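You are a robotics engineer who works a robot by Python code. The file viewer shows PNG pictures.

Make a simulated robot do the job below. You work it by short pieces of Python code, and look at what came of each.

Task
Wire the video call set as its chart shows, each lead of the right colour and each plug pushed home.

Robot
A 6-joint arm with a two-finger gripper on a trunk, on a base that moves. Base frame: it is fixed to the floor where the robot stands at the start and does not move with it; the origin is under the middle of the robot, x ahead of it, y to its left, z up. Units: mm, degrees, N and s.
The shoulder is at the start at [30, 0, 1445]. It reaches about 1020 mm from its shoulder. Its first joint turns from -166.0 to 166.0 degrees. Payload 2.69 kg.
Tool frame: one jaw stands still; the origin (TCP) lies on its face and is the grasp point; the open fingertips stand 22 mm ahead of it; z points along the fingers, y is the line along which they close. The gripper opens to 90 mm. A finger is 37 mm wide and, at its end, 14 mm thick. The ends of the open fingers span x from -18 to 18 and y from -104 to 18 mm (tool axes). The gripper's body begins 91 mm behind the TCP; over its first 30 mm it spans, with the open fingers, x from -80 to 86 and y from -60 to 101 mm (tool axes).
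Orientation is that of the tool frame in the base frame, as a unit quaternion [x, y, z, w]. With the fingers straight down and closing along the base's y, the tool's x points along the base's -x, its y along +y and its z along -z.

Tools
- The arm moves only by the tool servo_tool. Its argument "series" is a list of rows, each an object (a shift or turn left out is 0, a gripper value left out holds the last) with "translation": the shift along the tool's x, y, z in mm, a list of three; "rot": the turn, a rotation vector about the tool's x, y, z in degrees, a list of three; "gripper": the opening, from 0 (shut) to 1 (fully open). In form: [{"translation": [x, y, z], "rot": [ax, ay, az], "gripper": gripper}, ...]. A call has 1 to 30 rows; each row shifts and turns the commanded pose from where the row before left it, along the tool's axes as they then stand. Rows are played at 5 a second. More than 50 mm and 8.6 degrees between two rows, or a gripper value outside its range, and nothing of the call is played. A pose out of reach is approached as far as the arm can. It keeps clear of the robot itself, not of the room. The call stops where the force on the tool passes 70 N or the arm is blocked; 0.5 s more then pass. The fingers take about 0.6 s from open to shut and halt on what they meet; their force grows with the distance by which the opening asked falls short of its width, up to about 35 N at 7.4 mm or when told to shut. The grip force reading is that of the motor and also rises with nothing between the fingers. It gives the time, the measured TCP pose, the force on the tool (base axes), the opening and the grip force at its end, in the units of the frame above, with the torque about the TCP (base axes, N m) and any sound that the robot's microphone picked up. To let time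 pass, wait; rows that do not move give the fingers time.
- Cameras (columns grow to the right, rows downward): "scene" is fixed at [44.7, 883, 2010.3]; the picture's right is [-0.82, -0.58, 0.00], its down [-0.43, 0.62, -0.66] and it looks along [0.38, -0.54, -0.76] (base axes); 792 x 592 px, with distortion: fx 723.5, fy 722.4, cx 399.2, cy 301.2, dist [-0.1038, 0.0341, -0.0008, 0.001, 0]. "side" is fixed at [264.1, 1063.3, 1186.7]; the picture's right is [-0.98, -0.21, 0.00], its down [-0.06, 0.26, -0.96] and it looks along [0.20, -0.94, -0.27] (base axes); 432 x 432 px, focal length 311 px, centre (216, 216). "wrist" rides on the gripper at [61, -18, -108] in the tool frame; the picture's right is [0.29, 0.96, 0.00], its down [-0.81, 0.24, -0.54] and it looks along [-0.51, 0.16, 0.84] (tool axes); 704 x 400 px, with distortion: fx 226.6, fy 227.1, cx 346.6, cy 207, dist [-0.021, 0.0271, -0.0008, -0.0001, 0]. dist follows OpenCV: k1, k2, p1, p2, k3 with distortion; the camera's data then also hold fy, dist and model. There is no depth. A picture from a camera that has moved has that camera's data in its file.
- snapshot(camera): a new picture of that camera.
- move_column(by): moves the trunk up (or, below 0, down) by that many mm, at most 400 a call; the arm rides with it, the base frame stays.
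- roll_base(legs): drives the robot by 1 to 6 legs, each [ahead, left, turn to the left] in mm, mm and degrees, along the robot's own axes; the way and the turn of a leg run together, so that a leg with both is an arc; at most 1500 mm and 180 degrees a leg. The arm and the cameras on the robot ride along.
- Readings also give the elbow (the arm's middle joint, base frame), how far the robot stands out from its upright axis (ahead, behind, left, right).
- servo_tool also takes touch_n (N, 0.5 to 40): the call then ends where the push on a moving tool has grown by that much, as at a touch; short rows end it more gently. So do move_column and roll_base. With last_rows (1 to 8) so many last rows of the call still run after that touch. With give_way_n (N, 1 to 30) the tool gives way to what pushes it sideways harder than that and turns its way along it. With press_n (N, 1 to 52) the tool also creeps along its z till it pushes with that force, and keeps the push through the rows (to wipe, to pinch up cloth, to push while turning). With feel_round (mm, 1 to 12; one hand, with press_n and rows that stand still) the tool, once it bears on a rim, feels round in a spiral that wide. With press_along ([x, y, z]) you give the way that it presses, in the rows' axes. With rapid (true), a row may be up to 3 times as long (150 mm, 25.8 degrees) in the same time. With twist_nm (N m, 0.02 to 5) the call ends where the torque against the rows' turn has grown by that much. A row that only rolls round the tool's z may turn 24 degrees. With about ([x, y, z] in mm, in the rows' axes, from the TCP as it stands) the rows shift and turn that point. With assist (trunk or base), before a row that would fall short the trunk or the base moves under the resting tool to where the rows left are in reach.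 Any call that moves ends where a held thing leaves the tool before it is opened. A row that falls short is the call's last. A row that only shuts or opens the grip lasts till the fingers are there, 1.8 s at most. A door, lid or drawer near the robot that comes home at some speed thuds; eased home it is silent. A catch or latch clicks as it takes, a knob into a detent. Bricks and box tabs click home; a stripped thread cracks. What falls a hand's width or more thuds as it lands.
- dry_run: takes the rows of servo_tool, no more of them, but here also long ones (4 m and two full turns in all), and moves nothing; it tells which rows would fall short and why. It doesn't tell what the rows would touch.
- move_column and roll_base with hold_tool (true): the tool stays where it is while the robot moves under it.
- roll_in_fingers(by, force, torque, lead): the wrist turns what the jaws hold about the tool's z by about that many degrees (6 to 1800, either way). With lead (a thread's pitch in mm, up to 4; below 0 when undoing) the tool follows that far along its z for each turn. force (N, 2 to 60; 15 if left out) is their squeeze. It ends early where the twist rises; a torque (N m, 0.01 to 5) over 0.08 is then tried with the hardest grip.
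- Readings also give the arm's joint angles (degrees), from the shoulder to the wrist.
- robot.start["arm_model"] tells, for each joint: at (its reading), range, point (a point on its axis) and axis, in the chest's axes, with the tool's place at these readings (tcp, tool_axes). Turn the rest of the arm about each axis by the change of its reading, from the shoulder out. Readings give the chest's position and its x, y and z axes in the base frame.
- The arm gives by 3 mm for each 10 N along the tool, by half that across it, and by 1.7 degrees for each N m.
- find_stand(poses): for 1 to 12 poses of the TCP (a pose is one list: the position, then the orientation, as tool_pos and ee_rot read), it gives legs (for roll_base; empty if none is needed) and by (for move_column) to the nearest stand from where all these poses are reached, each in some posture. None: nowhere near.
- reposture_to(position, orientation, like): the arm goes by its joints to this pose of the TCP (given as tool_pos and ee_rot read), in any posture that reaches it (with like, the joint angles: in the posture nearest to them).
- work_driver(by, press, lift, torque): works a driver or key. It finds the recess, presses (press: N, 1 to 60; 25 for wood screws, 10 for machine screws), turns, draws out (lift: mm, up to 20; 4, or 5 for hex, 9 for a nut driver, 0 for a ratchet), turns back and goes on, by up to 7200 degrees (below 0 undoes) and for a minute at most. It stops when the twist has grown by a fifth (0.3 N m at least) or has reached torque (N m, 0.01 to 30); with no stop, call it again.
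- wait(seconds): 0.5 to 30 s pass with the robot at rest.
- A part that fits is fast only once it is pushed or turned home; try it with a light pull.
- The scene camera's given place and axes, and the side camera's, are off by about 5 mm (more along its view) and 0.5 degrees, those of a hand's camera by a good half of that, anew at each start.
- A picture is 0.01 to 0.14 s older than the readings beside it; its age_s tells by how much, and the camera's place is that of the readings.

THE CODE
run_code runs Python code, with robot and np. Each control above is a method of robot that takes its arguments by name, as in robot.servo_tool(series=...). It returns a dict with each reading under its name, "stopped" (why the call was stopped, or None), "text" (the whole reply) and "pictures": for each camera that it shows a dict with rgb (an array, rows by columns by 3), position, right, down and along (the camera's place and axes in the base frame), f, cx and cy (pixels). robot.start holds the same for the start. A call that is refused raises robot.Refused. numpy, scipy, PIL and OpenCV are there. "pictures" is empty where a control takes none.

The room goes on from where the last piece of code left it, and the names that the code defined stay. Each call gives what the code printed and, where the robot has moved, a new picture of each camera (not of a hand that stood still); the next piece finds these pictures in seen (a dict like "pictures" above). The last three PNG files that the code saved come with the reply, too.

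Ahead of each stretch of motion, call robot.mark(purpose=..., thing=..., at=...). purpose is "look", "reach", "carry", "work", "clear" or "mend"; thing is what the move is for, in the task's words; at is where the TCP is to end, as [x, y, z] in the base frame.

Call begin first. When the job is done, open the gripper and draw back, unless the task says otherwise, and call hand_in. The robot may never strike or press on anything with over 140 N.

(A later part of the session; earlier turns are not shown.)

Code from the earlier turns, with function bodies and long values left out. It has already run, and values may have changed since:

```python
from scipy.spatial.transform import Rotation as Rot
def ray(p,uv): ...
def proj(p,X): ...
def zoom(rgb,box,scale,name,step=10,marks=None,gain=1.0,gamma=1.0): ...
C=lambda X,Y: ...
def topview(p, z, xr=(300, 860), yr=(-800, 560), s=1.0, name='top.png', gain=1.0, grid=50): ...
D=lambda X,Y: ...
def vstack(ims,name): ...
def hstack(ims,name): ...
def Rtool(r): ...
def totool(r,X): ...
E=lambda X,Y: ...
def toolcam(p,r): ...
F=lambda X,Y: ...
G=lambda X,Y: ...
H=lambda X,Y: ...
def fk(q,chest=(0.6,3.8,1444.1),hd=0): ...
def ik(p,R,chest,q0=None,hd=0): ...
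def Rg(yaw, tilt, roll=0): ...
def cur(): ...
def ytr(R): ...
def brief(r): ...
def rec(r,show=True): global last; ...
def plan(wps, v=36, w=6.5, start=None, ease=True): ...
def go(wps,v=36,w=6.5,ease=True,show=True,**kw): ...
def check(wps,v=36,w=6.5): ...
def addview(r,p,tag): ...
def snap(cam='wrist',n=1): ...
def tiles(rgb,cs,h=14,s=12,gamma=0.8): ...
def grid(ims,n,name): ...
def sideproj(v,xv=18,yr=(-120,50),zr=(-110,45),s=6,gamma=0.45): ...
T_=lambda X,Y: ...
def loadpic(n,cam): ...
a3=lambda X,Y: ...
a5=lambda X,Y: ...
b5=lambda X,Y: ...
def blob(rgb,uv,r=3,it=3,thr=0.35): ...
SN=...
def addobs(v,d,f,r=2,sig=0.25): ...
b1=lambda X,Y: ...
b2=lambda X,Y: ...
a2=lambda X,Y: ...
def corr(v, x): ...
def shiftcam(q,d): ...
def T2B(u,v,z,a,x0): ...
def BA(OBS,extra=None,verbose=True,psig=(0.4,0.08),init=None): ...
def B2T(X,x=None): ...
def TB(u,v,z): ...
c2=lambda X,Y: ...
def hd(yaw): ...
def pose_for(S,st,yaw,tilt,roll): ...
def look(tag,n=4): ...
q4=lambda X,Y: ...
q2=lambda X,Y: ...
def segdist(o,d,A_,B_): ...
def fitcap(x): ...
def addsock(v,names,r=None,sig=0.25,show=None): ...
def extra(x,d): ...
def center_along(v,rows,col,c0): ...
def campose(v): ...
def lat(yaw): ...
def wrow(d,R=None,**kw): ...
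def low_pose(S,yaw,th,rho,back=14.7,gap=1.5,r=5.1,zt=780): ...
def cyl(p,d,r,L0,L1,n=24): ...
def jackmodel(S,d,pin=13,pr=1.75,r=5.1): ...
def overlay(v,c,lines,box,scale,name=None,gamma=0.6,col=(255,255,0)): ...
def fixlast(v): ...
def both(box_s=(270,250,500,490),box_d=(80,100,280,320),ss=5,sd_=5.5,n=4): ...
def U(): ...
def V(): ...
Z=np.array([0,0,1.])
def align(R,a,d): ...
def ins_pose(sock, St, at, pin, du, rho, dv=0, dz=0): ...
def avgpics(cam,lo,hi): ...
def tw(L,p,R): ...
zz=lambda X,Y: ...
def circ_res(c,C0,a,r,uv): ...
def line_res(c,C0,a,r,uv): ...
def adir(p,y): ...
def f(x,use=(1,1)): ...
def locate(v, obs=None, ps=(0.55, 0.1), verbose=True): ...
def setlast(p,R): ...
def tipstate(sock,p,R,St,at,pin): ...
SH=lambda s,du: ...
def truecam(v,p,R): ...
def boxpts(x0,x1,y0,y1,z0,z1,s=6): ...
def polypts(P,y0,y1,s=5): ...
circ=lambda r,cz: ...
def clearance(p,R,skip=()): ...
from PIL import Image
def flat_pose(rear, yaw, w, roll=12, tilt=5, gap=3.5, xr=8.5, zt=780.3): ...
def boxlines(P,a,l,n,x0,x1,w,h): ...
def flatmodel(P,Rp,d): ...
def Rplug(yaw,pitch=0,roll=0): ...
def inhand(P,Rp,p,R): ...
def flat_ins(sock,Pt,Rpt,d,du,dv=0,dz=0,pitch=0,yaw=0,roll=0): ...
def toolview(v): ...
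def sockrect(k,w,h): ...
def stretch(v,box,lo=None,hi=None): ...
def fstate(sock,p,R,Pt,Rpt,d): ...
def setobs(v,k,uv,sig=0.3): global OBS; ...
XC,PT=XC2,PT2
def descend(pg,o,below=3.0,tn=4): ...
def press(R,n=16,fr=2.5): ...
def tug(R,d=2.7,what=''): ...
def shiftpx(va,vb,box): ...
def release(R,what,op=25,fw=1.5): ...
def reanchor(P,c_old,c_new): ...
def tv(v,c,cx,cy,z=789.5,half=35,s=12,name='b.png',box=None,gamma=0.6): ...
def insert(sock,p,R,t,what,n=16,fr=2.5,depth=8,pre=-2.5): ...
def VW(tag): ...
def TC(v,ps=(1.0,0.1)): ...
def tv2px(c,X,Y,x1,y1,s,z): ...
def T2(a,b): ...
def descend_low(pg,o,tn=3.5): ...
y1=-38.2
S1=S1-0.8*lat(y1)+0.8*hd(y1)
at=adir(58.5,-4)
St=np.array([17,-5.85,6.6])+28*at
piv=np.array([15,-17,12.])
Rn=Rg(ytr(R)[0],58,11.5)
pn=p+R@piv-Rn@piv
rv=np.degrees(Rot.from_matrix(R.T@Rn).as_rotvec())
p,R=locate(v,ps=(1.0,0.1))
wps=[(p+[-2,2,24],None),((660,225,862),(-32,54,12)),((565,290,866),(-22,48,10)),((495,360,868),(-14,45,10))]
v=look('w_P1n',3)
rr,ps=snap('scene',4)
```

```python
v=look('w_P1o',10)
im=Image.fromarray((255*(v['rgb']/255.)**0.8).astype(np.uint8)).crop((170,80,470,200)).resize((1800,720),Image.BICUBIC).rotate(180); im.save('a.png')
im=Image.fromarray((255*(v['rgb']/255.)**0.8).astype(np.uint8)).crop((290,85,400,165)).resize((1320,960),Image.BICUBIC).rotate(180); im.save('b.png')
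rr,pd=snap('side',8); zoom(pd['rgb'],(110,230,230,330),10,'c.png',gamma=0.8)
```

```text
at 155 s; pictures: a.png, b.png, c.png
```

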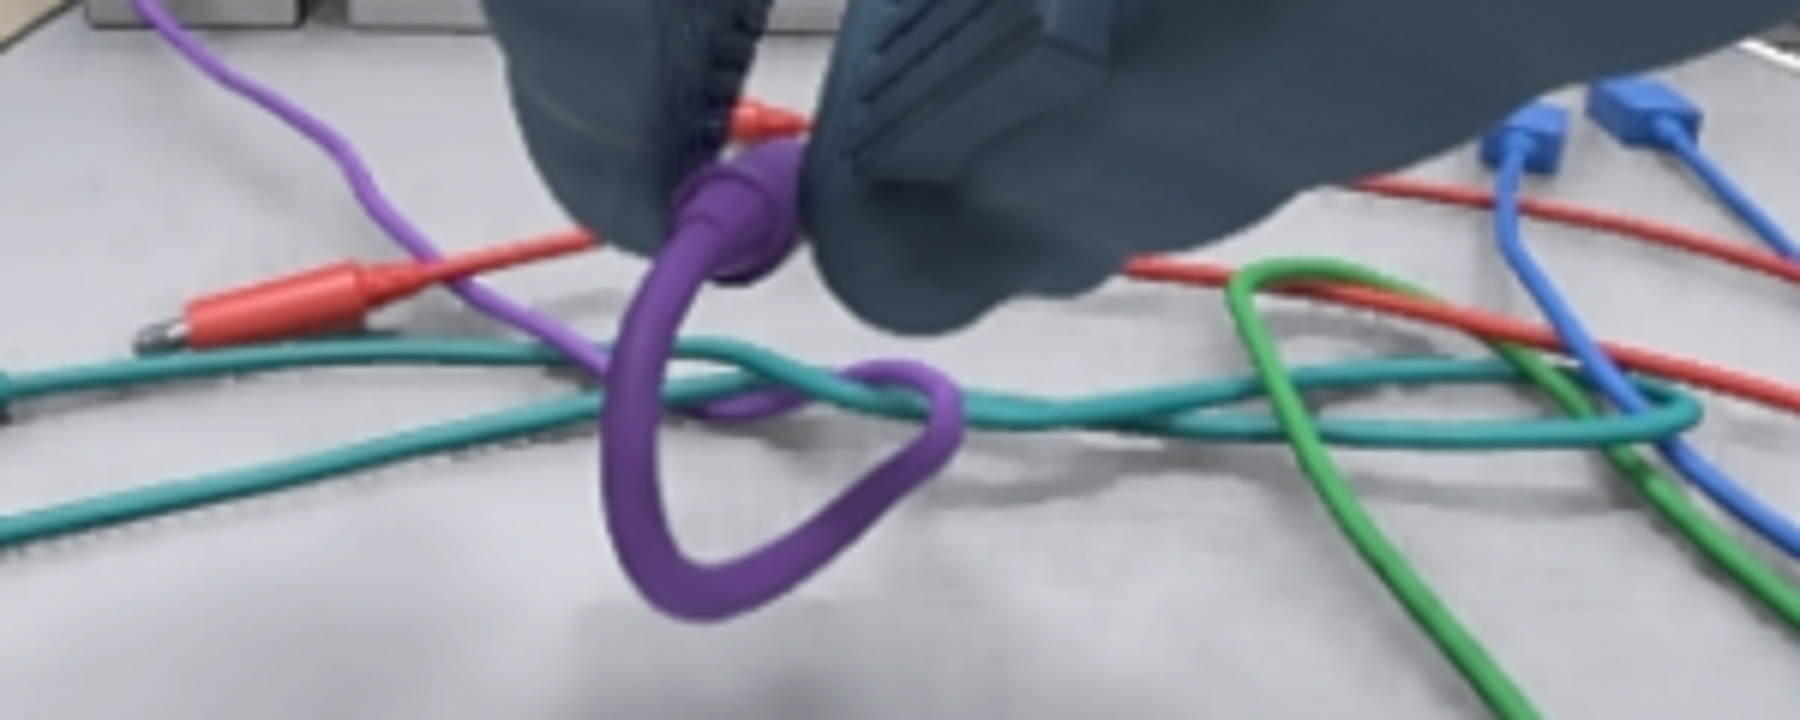

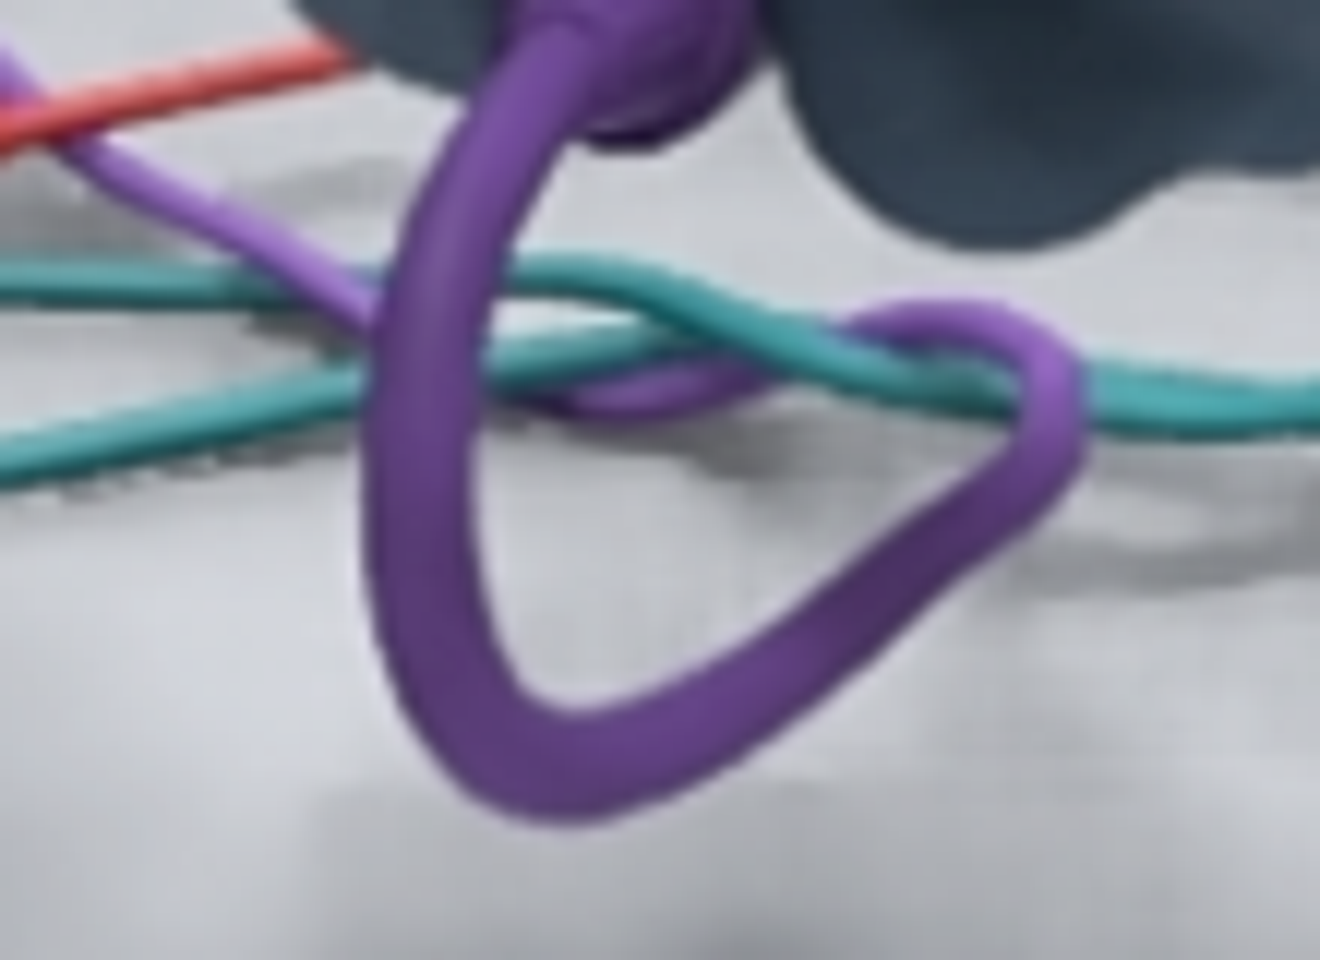

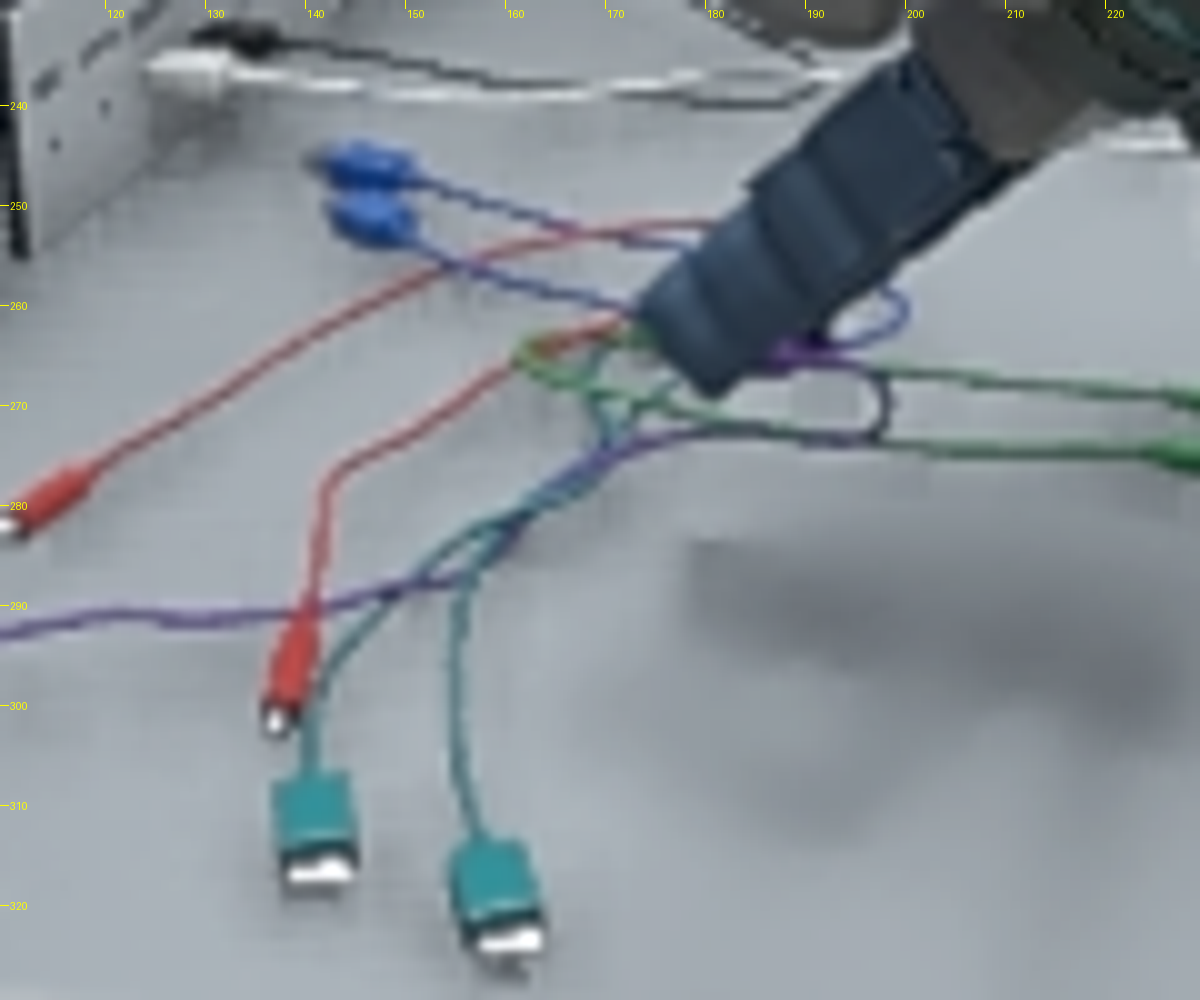

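```python
tvw=toolview(v); rear=tvw['position']+119.5*ray(tvw,(347.3,161.3)); print(rear)
at=adir(57.5,-3); St=rear+28*at
overlay(v,tvw,jackmodel(St,at,13,1.75,5.1),(315,135,385,190),14,'a.png',gamma=0.7)
pi,oi=ins_pose('link',St,at,13,-8,8); print(pi,oi,clearance(pi+16*U(),Rg(*oi)))
p,R=cur()
wps=[((590,385,880),(-6,52,9)),(pi-45*U()+[0,-6,10],oi),(pi,oi)]
check(wps,v=26)
```

```text
[18.2  -5.95  4.5 ]
[741.67 442.63 833.03] [ 5.48 57.92  7.99] [(np.float64(38.9), 'cam', 'table'), (np.float64(39.3), 'finger', 'boxes'), (np.float64(40.4), 'finger', 'speaker')]
0 [507.26 361.51 870.19 -13.09  45.35   9.72] [-50.08  38.71   0.   140.16  54.59 -45.5   12.26] 0.0
1 [529.44 366.77 875.2  -11.33  47.31   9.53] [-48.22  39.15   0.   138.08  52.87 -46.33   9.9 ] 0.0
2 [551.76 372.84 878.28  -9.46  49.18   9.34] [-46.43  39.97   0.   135.79  50.75 -47.07   7.97] 0.0
3 [574.04 379.65 879.74  -7.48  50.89   9.14] [-44.7   41.06   0.   133.32  48.31 -47.61   6.35] 0.0
4 [596.1  387.26 879.76  -5.38  52.41   8.94] [-43.04  42.34   0.   130.67  45.59 -47.88   4.98] 0.0
5 [616.94 396.84 875.69  -2.74  53.95   8.7 ] [-41.58  44.27   0.   127.88  42.07 -48.41   4.25] 0.0
6 [636.4  407.43 868.35   0.09  55.41   8.45] [-40.3   46.64   0.   124.94  38.26 -49.04   3.93] 0.0
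7 [655.33 417.87 859.55   2.68  56.65   8.23] [-39.09  49.11   0.   121.78  34.74 -49.37   3.64] 0.0
8 [674.78 427.26 850.69   4.63  57.54   8.06] [-37.93  51.47   0.   118.3   32.01 -49.04   3.14] 0.0
9 [695.69 434.45 843.3    5.48  57.92   7.99] [-36.81  53.49   0.   114.45  30.72 -47.66   2.19] 0.0
10 [717.9  439.21 837.91   5.48  57.92   7.99] [-35.7   55.2    0.   110.38  30.56 -45.5    0.84] 0.0
11 [734.84 441.82 834.37   5.48  57.92   7.99] [-34.81  56.46   0.   107.32  30.43 -43.82  -0.18] 0.0
12 [741.67 442.63 833.03   5.48  57.92   7.99] [-34.45  56.96   0.   106.09  30.37 -43.14  -0.58] 0.0
at 155 s; pictures: a.png
```

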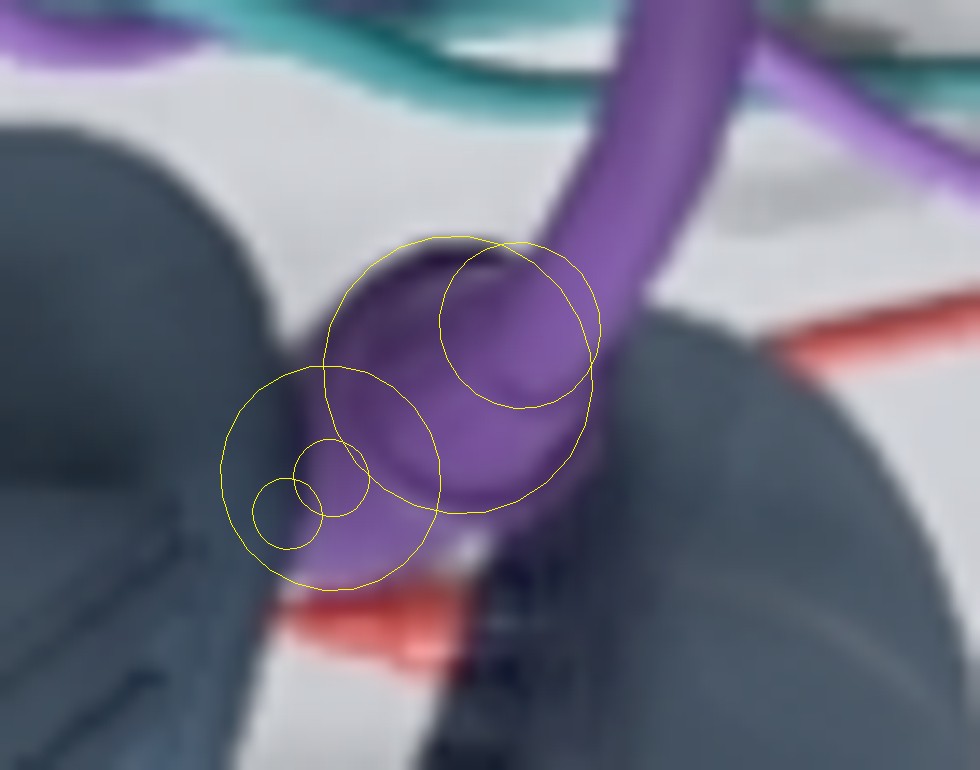

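```python
robot.mark(purpose='carry',thing='purple plug to MIC A: LINK',at=pi.tolist())
r=go(wps,v=26)
v=look('w_link1',5); c=corr(v,XC)
def vis(v):
    c=corr(v,XC); return {k:proj(c,PT[k]).round().astype(int).tolist() for k in SN if 0<proj(c,PT[k])[0]<704 and ((PT[k]-c['position'])@c['along'])>10}
print(vis(v))
overlay(v,toolview(v),jackmodel(St,at,13,1.75,5.1),(300,130,400,200),10,'a.png',gamma=0.7)
```

```text
t 158.1 pos [742.6, 443.1, 833.9] ytr [ 5.59 58.09  7.93] F [-0.3, 0.5, -0.7] T [-0.03, 0.03, -0.03] w 8.0 ff 23.7 stop None
   q [-34.3, 56.4, 0.0, 107.0, 30.0, -43.8, -0.2]
   > joints allow a turn about the tool's z of: [170.0, -170.0]
   rows 13 err [0.93 0.47 0.87] [ 0.11  0.17 -0.06]
{'micB': [421, 185], 'link': [333, 173], 'micA': [281, 165], 'spk': [151, 147]}
at 158 s; pictures: scene, wrist, side, a.png
```

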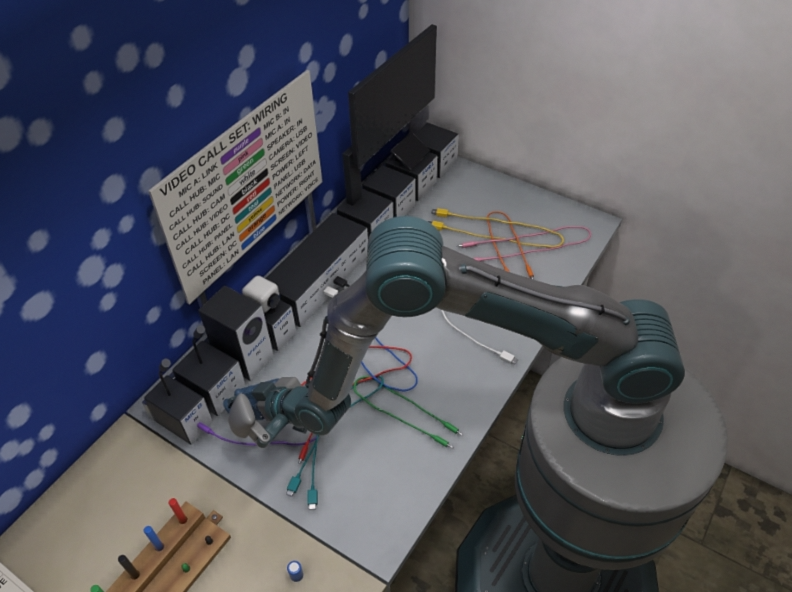

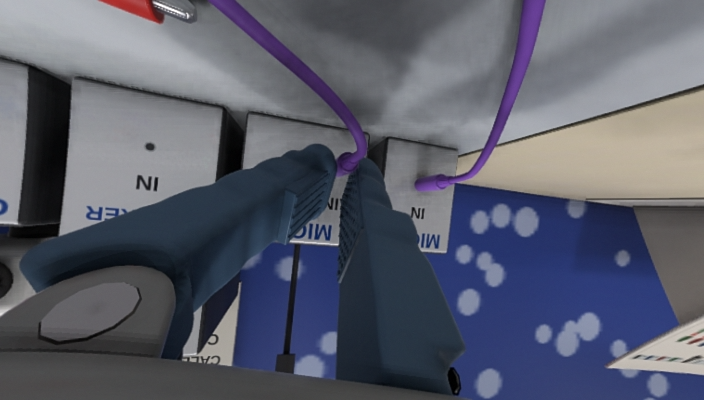

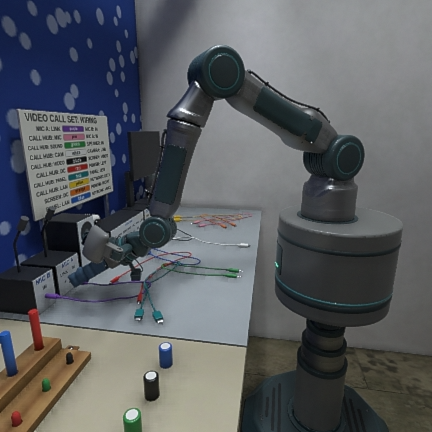

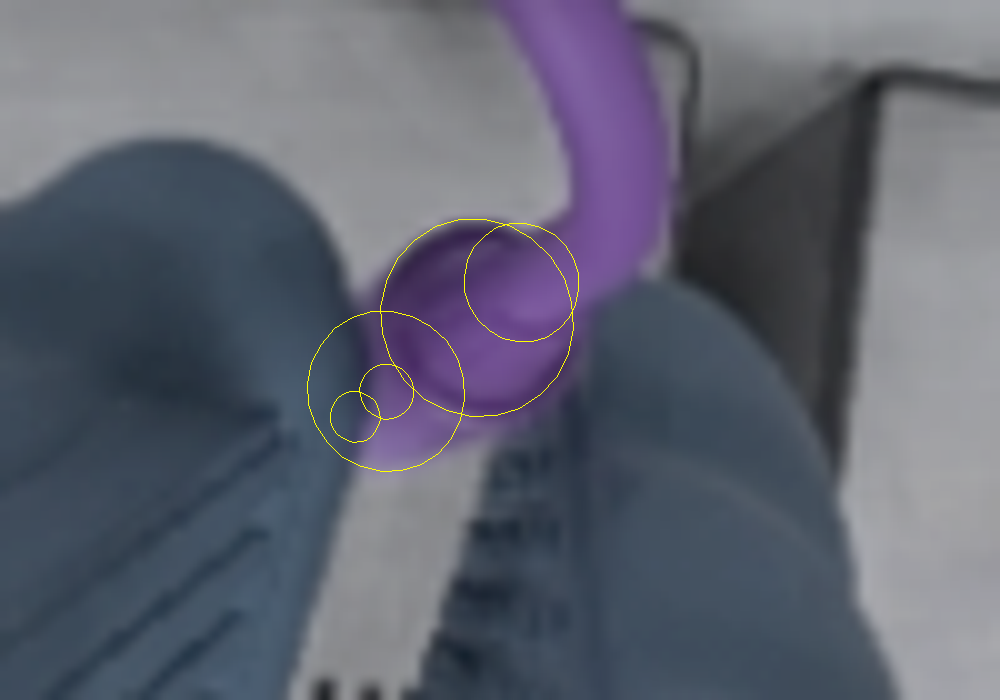

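```python
ms=addsock(v,['spk'])
zoom(v['rgb'],(400,165,460,205),14,'a.png',marks=[proj(c,PT['micB'])],gamma=0.8)
p,R=locate(v,ps=(0.8,0.08)); print(tipstate('link',p,R,St,at,13))
def fingergap(sock,p,R):
    return min([-(p+R@np.array(x)-PT[sock])@U() for x in [(-16,0,22),(-16,10,22),(-18.5,0,10),(-18.5,14,10)]])
print(fingergap('link',p,R))
for tag in ['in_micB','in2_micB','in3_micB']:
    w=VW(tag); pp,RR=locate(w,verbose=False); print(tag,fingergap('micB',pp,RR))
```

```text
spk [150.69 146.63] [-1.13 -0.32]
locate d [ 0.21  0.4   0.05  0.   -0.    0.01] res [0.1 0. ] p [741.45 443.01 833.08] [ 5.55 58.06  7.93]
(array([-8.15,  0.4 ,  0.14]), array([0.05, 0.14]))
16.427035329530053
in_micB 5.237003373044564
in2_micB 1.0856573357211308
in3_micB -1.1240634408578447
at 158 s; pictures: a.png
```

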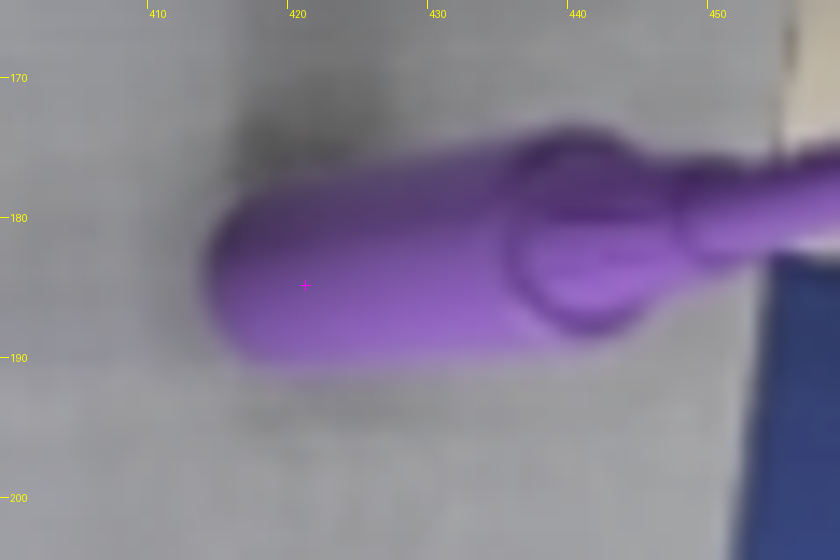

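```python
setlast(p,R); t,_=tipstate('link',p,R,St,at,13)
robot.mark(purpose='work',thing='push purple plug into MIC A: LINK',at=(p+21*U()).tolist())
r=rec(robot.servo_tool(series=[wrow(4.5*U()-t[1]*V()-t[2]*Z,R)]+[wrow(1.8*U(),R)]*7,touch_n=8))
v=look('w_link2',4); ms=addsock(v,['spk']); p,R=locate(v,ps=(0.8,0.08)); print(tipstate('link',p,R,St,at,13),fingergap('link',p,R))
overlay(v,toolview(v),jackmodel(St,at,13,1.75,5.1),(300,130,400,200),10,'a.png',gamma=0.7)
```

```text
t 160.3 pos [756.9, 443.0, 833.2] ytr [ 5.58 57.99  7.94] F [-2.1, -0.2, -0.3] T [-0.02, 0.06, 0.01] w 8.0 ff 23.6 stop None
   q [-33.3, 57.1, 0.0, 104.5, 29.7, -41.9, -1.1]
   > joints allow a turn about the tool's z of: [170.0, -170.0]
spk [131.94 141.22] [-0.29 -1.39]
locate d [ 0.14  0.08  0.61 -0.01 -0.02  0.  ] res [-0.   0.2] p [756.64 443.32 833.24] [ 5.58 57.91  8.  ]
(array([6.99, 0.11, 0.2 ]), array([ 0.1 , -0.01])) 1.2335296261493223
at 160 s; pictures: scene, wrist, side, a.png
```

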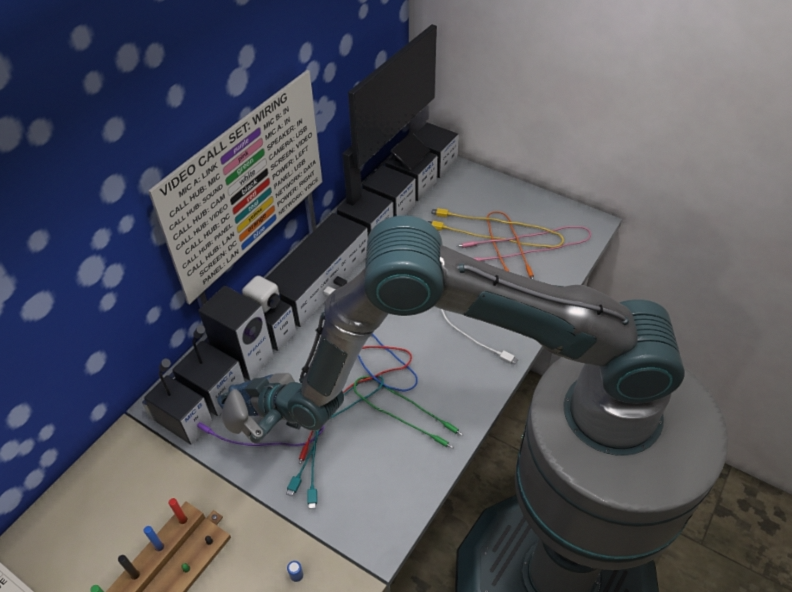

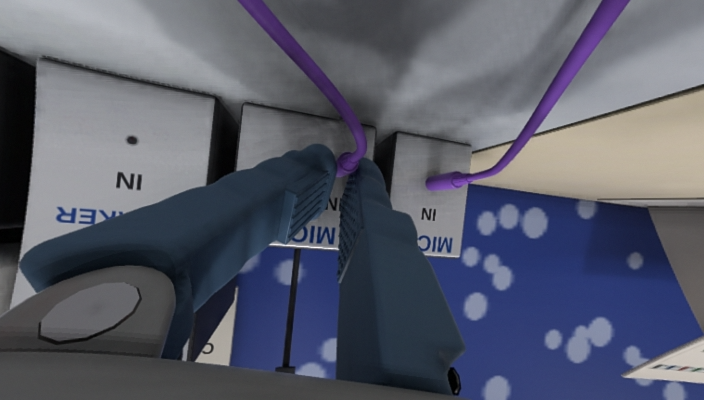

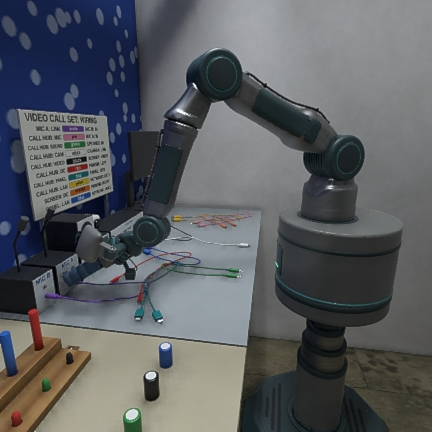

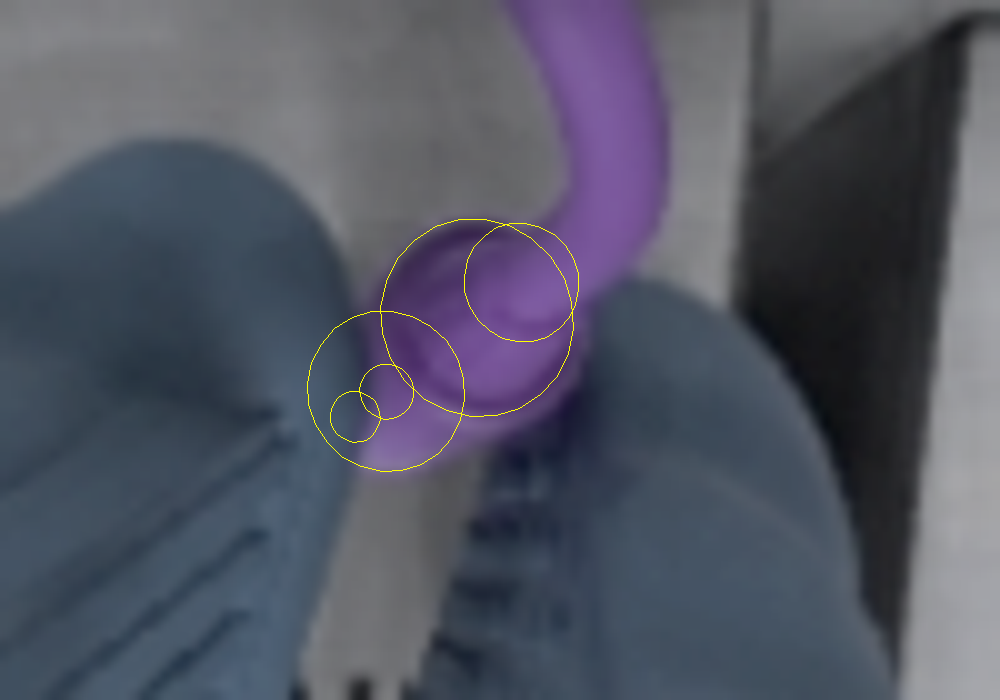

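```python
setlast(p,R)
r=rec(robot.servo_tool(series=[wrow(1.1*U(),R)]*2+[wrow(-0.8*U(),R),{'gripper':14/90}]))
v=look('w_link3',4); ms=addsock(v,['spk']); p,R=locate(v,ps=(0.8,0.08)); print(tipstate('link',p,R,St,at,13),fingergap('link',p,R))
tc=truecam(v,p,R); du=8.3
overlay(v,tc,jackmodel(PT['link']+(du-13)*U(),U(),13,1.75,5.1),(300,130,400,200),10,'a.png',gamma=0.7)
aD=adir(58.5,0); StD=np.array([4,-6.3,9.2])+24.5*aD
pd_,od=ins_pose('link',StD,aD,13,du,8,dv=0.5); print(pd_-p,od)
```

```text
t 161.8 pos [760.9, 444.0, 834.4] ytr [ 5.62 57.75  8.05] F [-1.5, 0.3, 0.9] T [-0.01, -0.05, 0.01] w 14.3 ff 0.0 stop None
   q [-33.2, 57.1, 0.0, 104.1, 29.7, -41.5, -1.4]
   > joints allow a turn about the tool's z of: [170.0, -170.0]
spk [125.79 137.33] [ 1.78 -0.14]
locate d [-0.26 -0.51  0.23 -0.01 -0.01 -0.02] res [-0.1  0.1] p [758.43 444.09 834.09] [ 5.61 57.92  8.02]
(array([8.82, 0.83, 1.06]), array([ 0.13, -0.  ])) -0.5873126026359974
[ -8.47   0.77 -10.51] [ 2.45 58.5   8.  ]
at 162 s; pictures: scene, wrist, side, a.png
```

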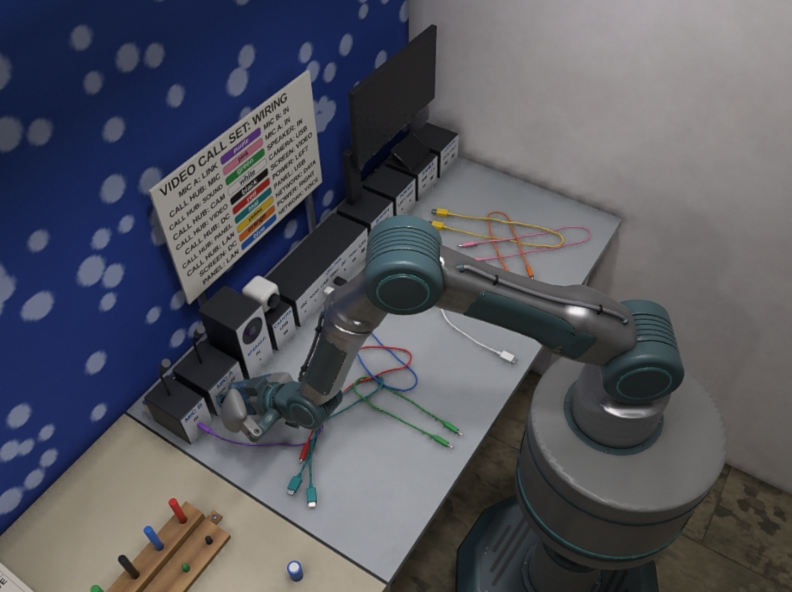

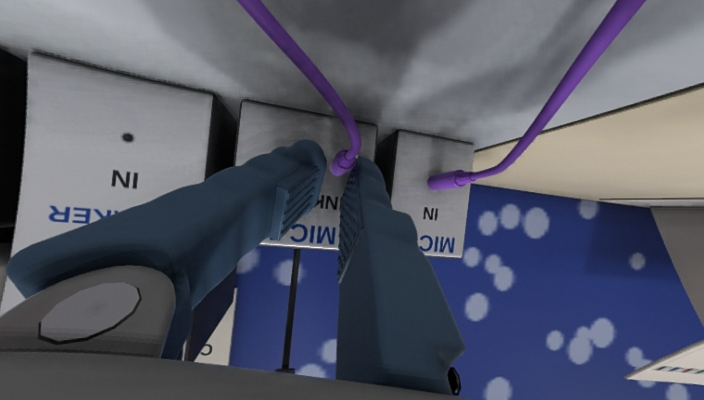

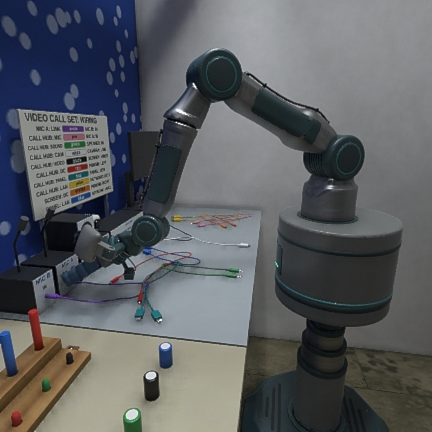

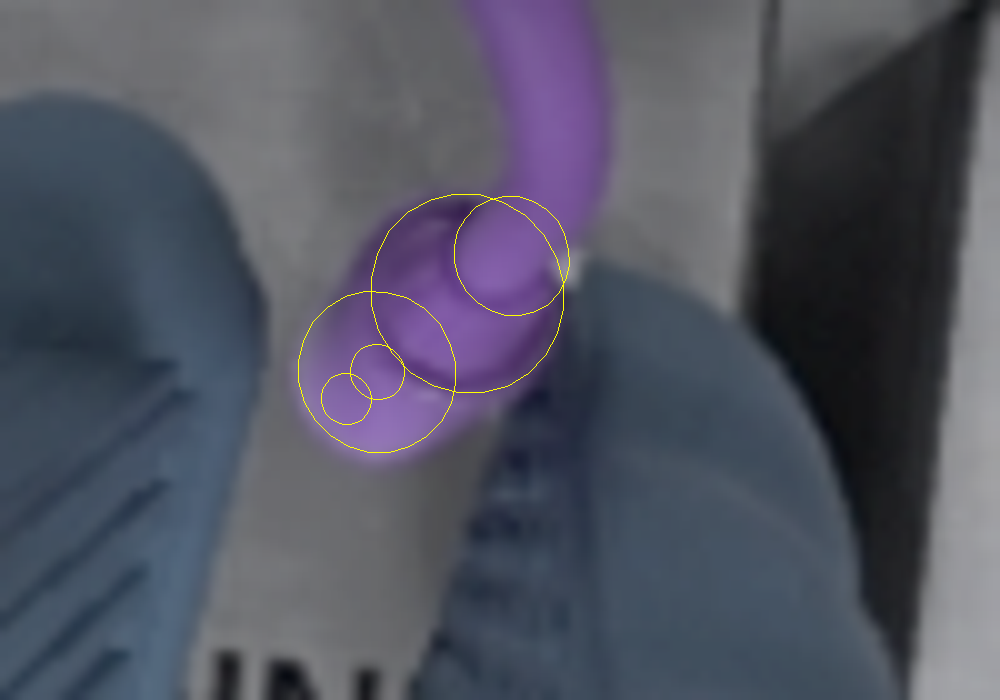

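```python
setlast(p,R)
pd_,od=ins_pose('link',StD,aD,13,8.8,8,dv=0.6)
r=go([((p+pd_)/2+1.0*V(),None),(pd_,od)],v=6,w=2,ease=False)
r=rec(robot.servo_tool(series=[{'gripper':0},{}]))
v=look('w_link4',4); ms=addsock(v,['spk']); p,R=locate(v,ps=(0.8,0.08)); print(tipstate('link',p,R,StD,aD,13),fingergap('link',p,R))
overlay(v,truecam(v,p,R),jackmodel(PT['link']+(8.8-13)*U(),U(),13,1.75,5.1),(300,140,400,210),10,'a.png',gamma=0.7)
```

```text
t 163.5 pos [752.1, 444.3, 823.1] ytr [ 2.07 58.46  7.92] F [-0.3, 0.6, 1.3] T [0.02, 0.05, -0.02] w 14.3 ff 0.0 stop None
   q [-35.0, 58.7, 0.0, 103.6, 35.5, -43.9, -2.5]
   > joints allow a turn about the tool's z of: [170.0, -170.0]
   rows 3 err [ 1.65 -0.68 -0.48] [-0.39 -0.04 -0.08]
t 164.3 pos [753.0, 446.2, 824.2] ytr [ 2.42 58.39  7.85] F [0.4, 2.4, 0.7] T [0.01, 0.0, 0.11] w 9.1 ff 34.5 stop None
   q [-34.9, 58.6, 0.0, 103.7, 35.1, -43.9, -2.4]
   > mean force: [0.36, 2.46, 0.6]
   > joints allow a turn about the tool's z of: [170.0, -170.0]
spk [145.96 160.27] [-1.3   0.43]
locate d [ 0.23  0.42 -0.32  0.01  0.01  0.02] res [ 0.1 -0.1] p [750.89 445.54 823.46] [ 2.47 58.6   8.  ]
(array([ 9.28,  1.14, -0.05]), array([-0. ,  0.1])) 6.879078714698789
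at 164 s; pictures: scene, wrist, side, a.png
```

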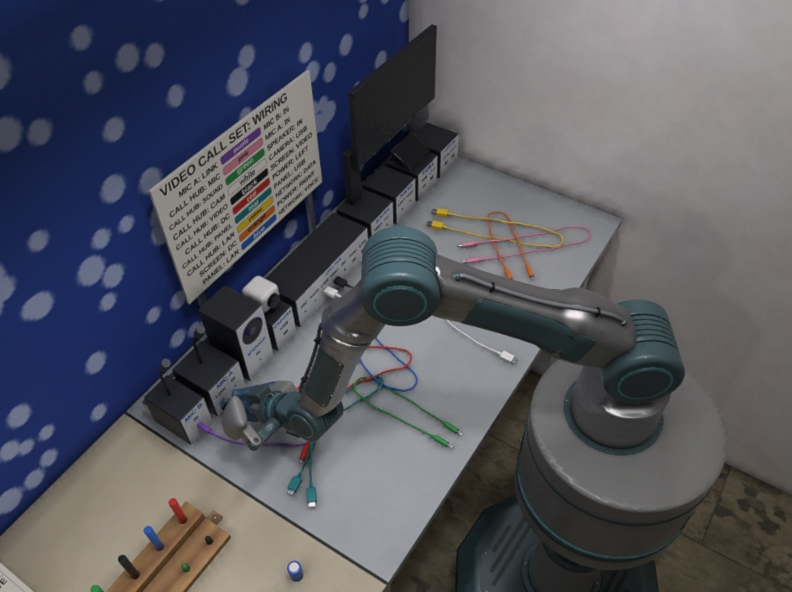

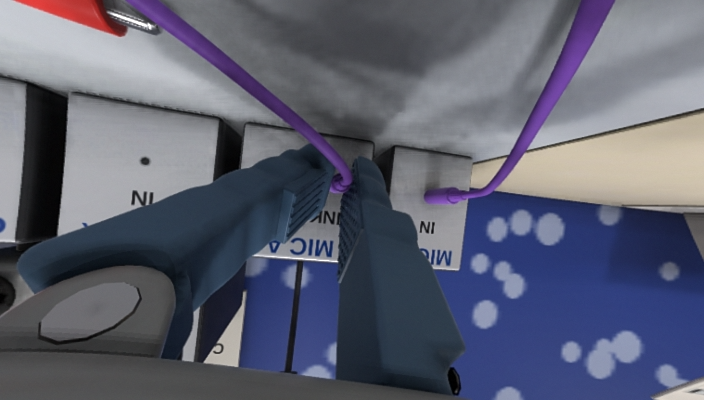

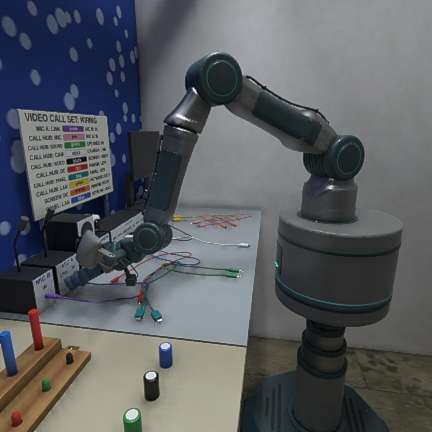

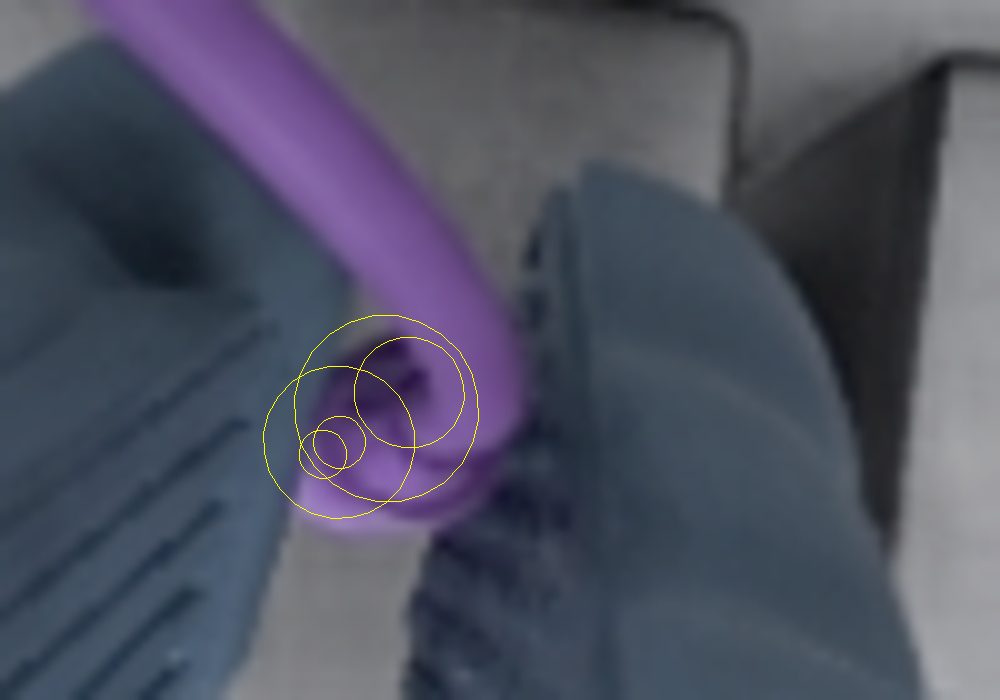

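```python
setlast(p,R)
r=rec(robot.servo_tool(series=[wrow(1.75*U()-0.1*V(),R)]*6+[{},{}]))
v=look('w_link5',4); ms=addsock(v,['spk']); p,R=locate(v,ps=(0.8,0.08)); print(tipstate('link',p,R,StD,aD,13),fingergap('link',p,R))
```

```text
t 166.2 pos [759.6, 445.5, 824.0] ytr [ 2.25 58.22  7.81] F [-11.1, 2.4, 0.4] T [0.01, 0.02, 0.01] w 9.1 ff 35.6 stop None
   q [-34.5, 59.0, 0.0, 102.4, 35.4, -42.7, -3.2]
   > mean force: [-10.28, 2.05, 1.32]
   > joints allow a turn about the tool's z of: [170.0, -170.0]
   > heard: snap
spk [137.16 159.88] [-0.   -0.91]
locate d [ 0.04  0.01  0.45 -0.01 -0.01  0.  ] res [-0.   0.1] p [757.85 445.34 823.4 ] [ 2.28 58.22  7.94]
(array([16.15,  0.54, -0.39]), array([-0.13, -0.28])) -0.11058567179881951
at 166 s; pictures: scene, wrist, side
```

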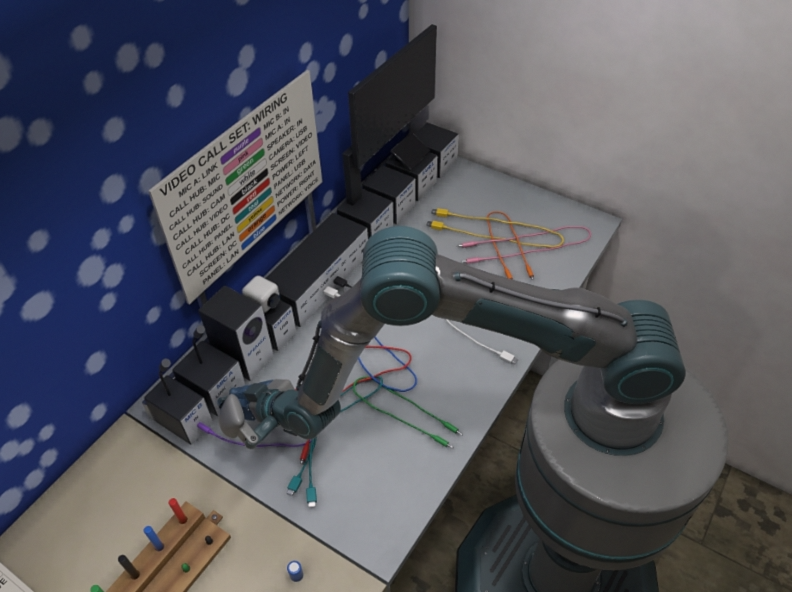

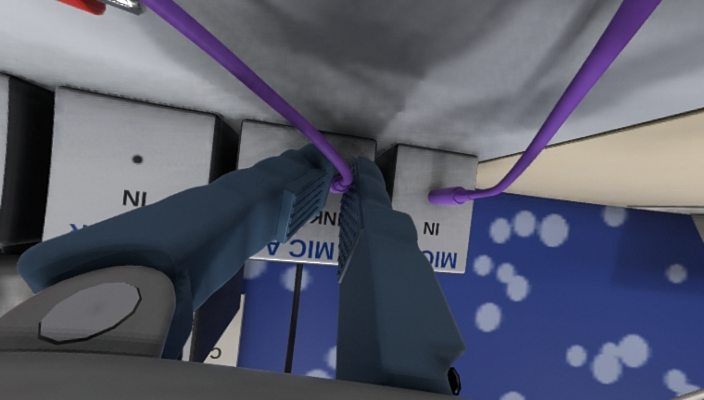

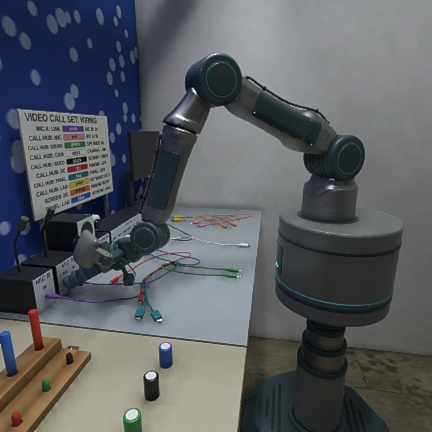

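```python
w=VW('home_micB'); pp,RR=locate(w,verbose=False); print(tipstate('micB',pp,RR,StD,aD,13),fingergap('micB',pp,RR))
setlast(p,R); r=tug(R,5.6,'purple plug in MIC A: LINK')
v2=look('w_link6',4); ms=addsock(v2,['spk']); p,R=locate(v2,ps=(0.8,0.08)); print(tipstate('link',p,R,StD,aD,13),fingergap('link',p,R))
print('spk text shift',shiftpx(v,v2,(115,145,160,212)),'micB',shiftpx(v,v2,(418,185,470,238)))
```

```text
(array([13.55,  1.4 , -0.1 ]), array([-0.08, -0.01])) 2.5612111574308916
t 167.3 pos [759.7, 445.4, 823.8] ytr [ 2.54 58.5   8.05] F [2.5, 4.0, -0.1] T [0.03, 0.02, 0.15] w 9.1 ff 35.3 stop None
   q [-34.6, 58.8, 0.0, 102.8, 35.0, -43.2, -2.7]
   > mean force: [1.22, 3.85, -0.09]
   > joints allow a turn about the tool's z of: [170.0, -170.0]
spk [139.89 158.39] [-3.14  0.79]
locate d [ 0.54  0.95 -0.63  0.01  0.02  0.03] res [ 0.3 -0.2] p [757.85 445.01 823.2 ] [ 2.55 58.39  7.94]
(array([16.19,  0.39, -0.45]), array([ 0.11, -0.1 ])) -0.06038855744981077
spk text shift [-0.33  0.26] micB [0.23 0.06]
at 167 s; pictures: scene, wrist, side
```

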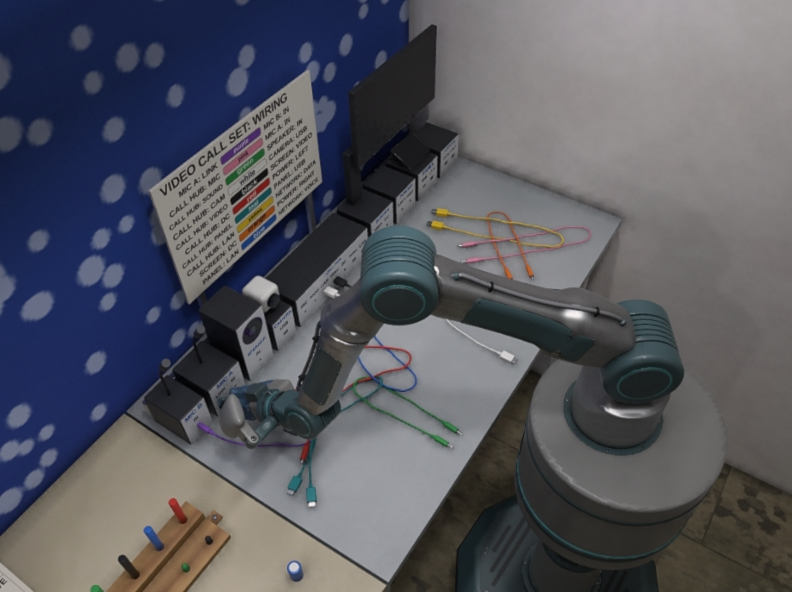

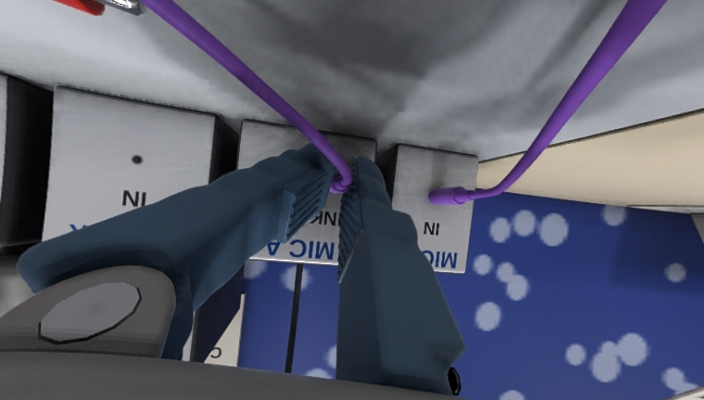

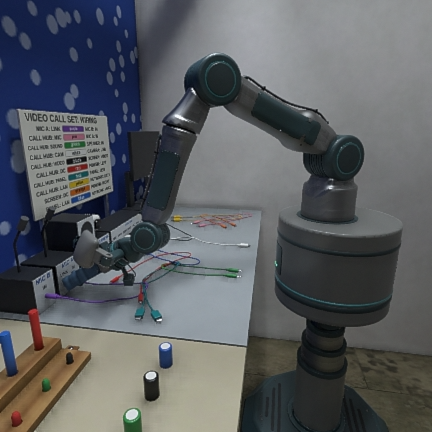

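```python
r=rec(robot.servo_tool(series=[wrow(-1.4*U(),R),{},{}]))
v3=look('w_link7',4); print('spk text shift',shiftpx(v,v3,(115,145,160,212)),'micB',shiftpx(v,v3,(418,185,470,238)))
# red1 from earlier wrist views
va=VW('w_link1'); ca=TC(va,(0.8,0.08)); vb=VW('w_link4'); cb=TC(vb,(0.8,0.08))
hstack([overlay(va,ca,[],(90,0,210,40),7,gamma=0.8),overlay(vb,cb,[],(40,0,170,45),7,gamma=0.8)],'a.png')
rr,ps=snap('scene',6); ps['tag']='scene'; cs=corr(ps,XC)
topview(cs,784,xr=(380,800),yr=(0,540),s=2.8,name='b.png',grid=50)
```

```text
t 168.0 pos [759.7, 445.3, 823.8] ytr [ 2.38 58.49  8.  ] F [5.8, 3.3, -0.7] T [0.05, 0.03, 0.18] w 9.1 ff 34.9 stop None
   q [-34.6, 58.8, 0.0, 102.9, 34.9, -43.4, -2.6]
   > mean force: [4.88, 4.21, 0.02]
   > joints allow a turn about the tool's z of: [170.0, -170.0]
spk text shift [-0.15  0.31] micB [0.31 0.02]
at 168 s; pictures: scene, wrist, side, a.png, b.png
```

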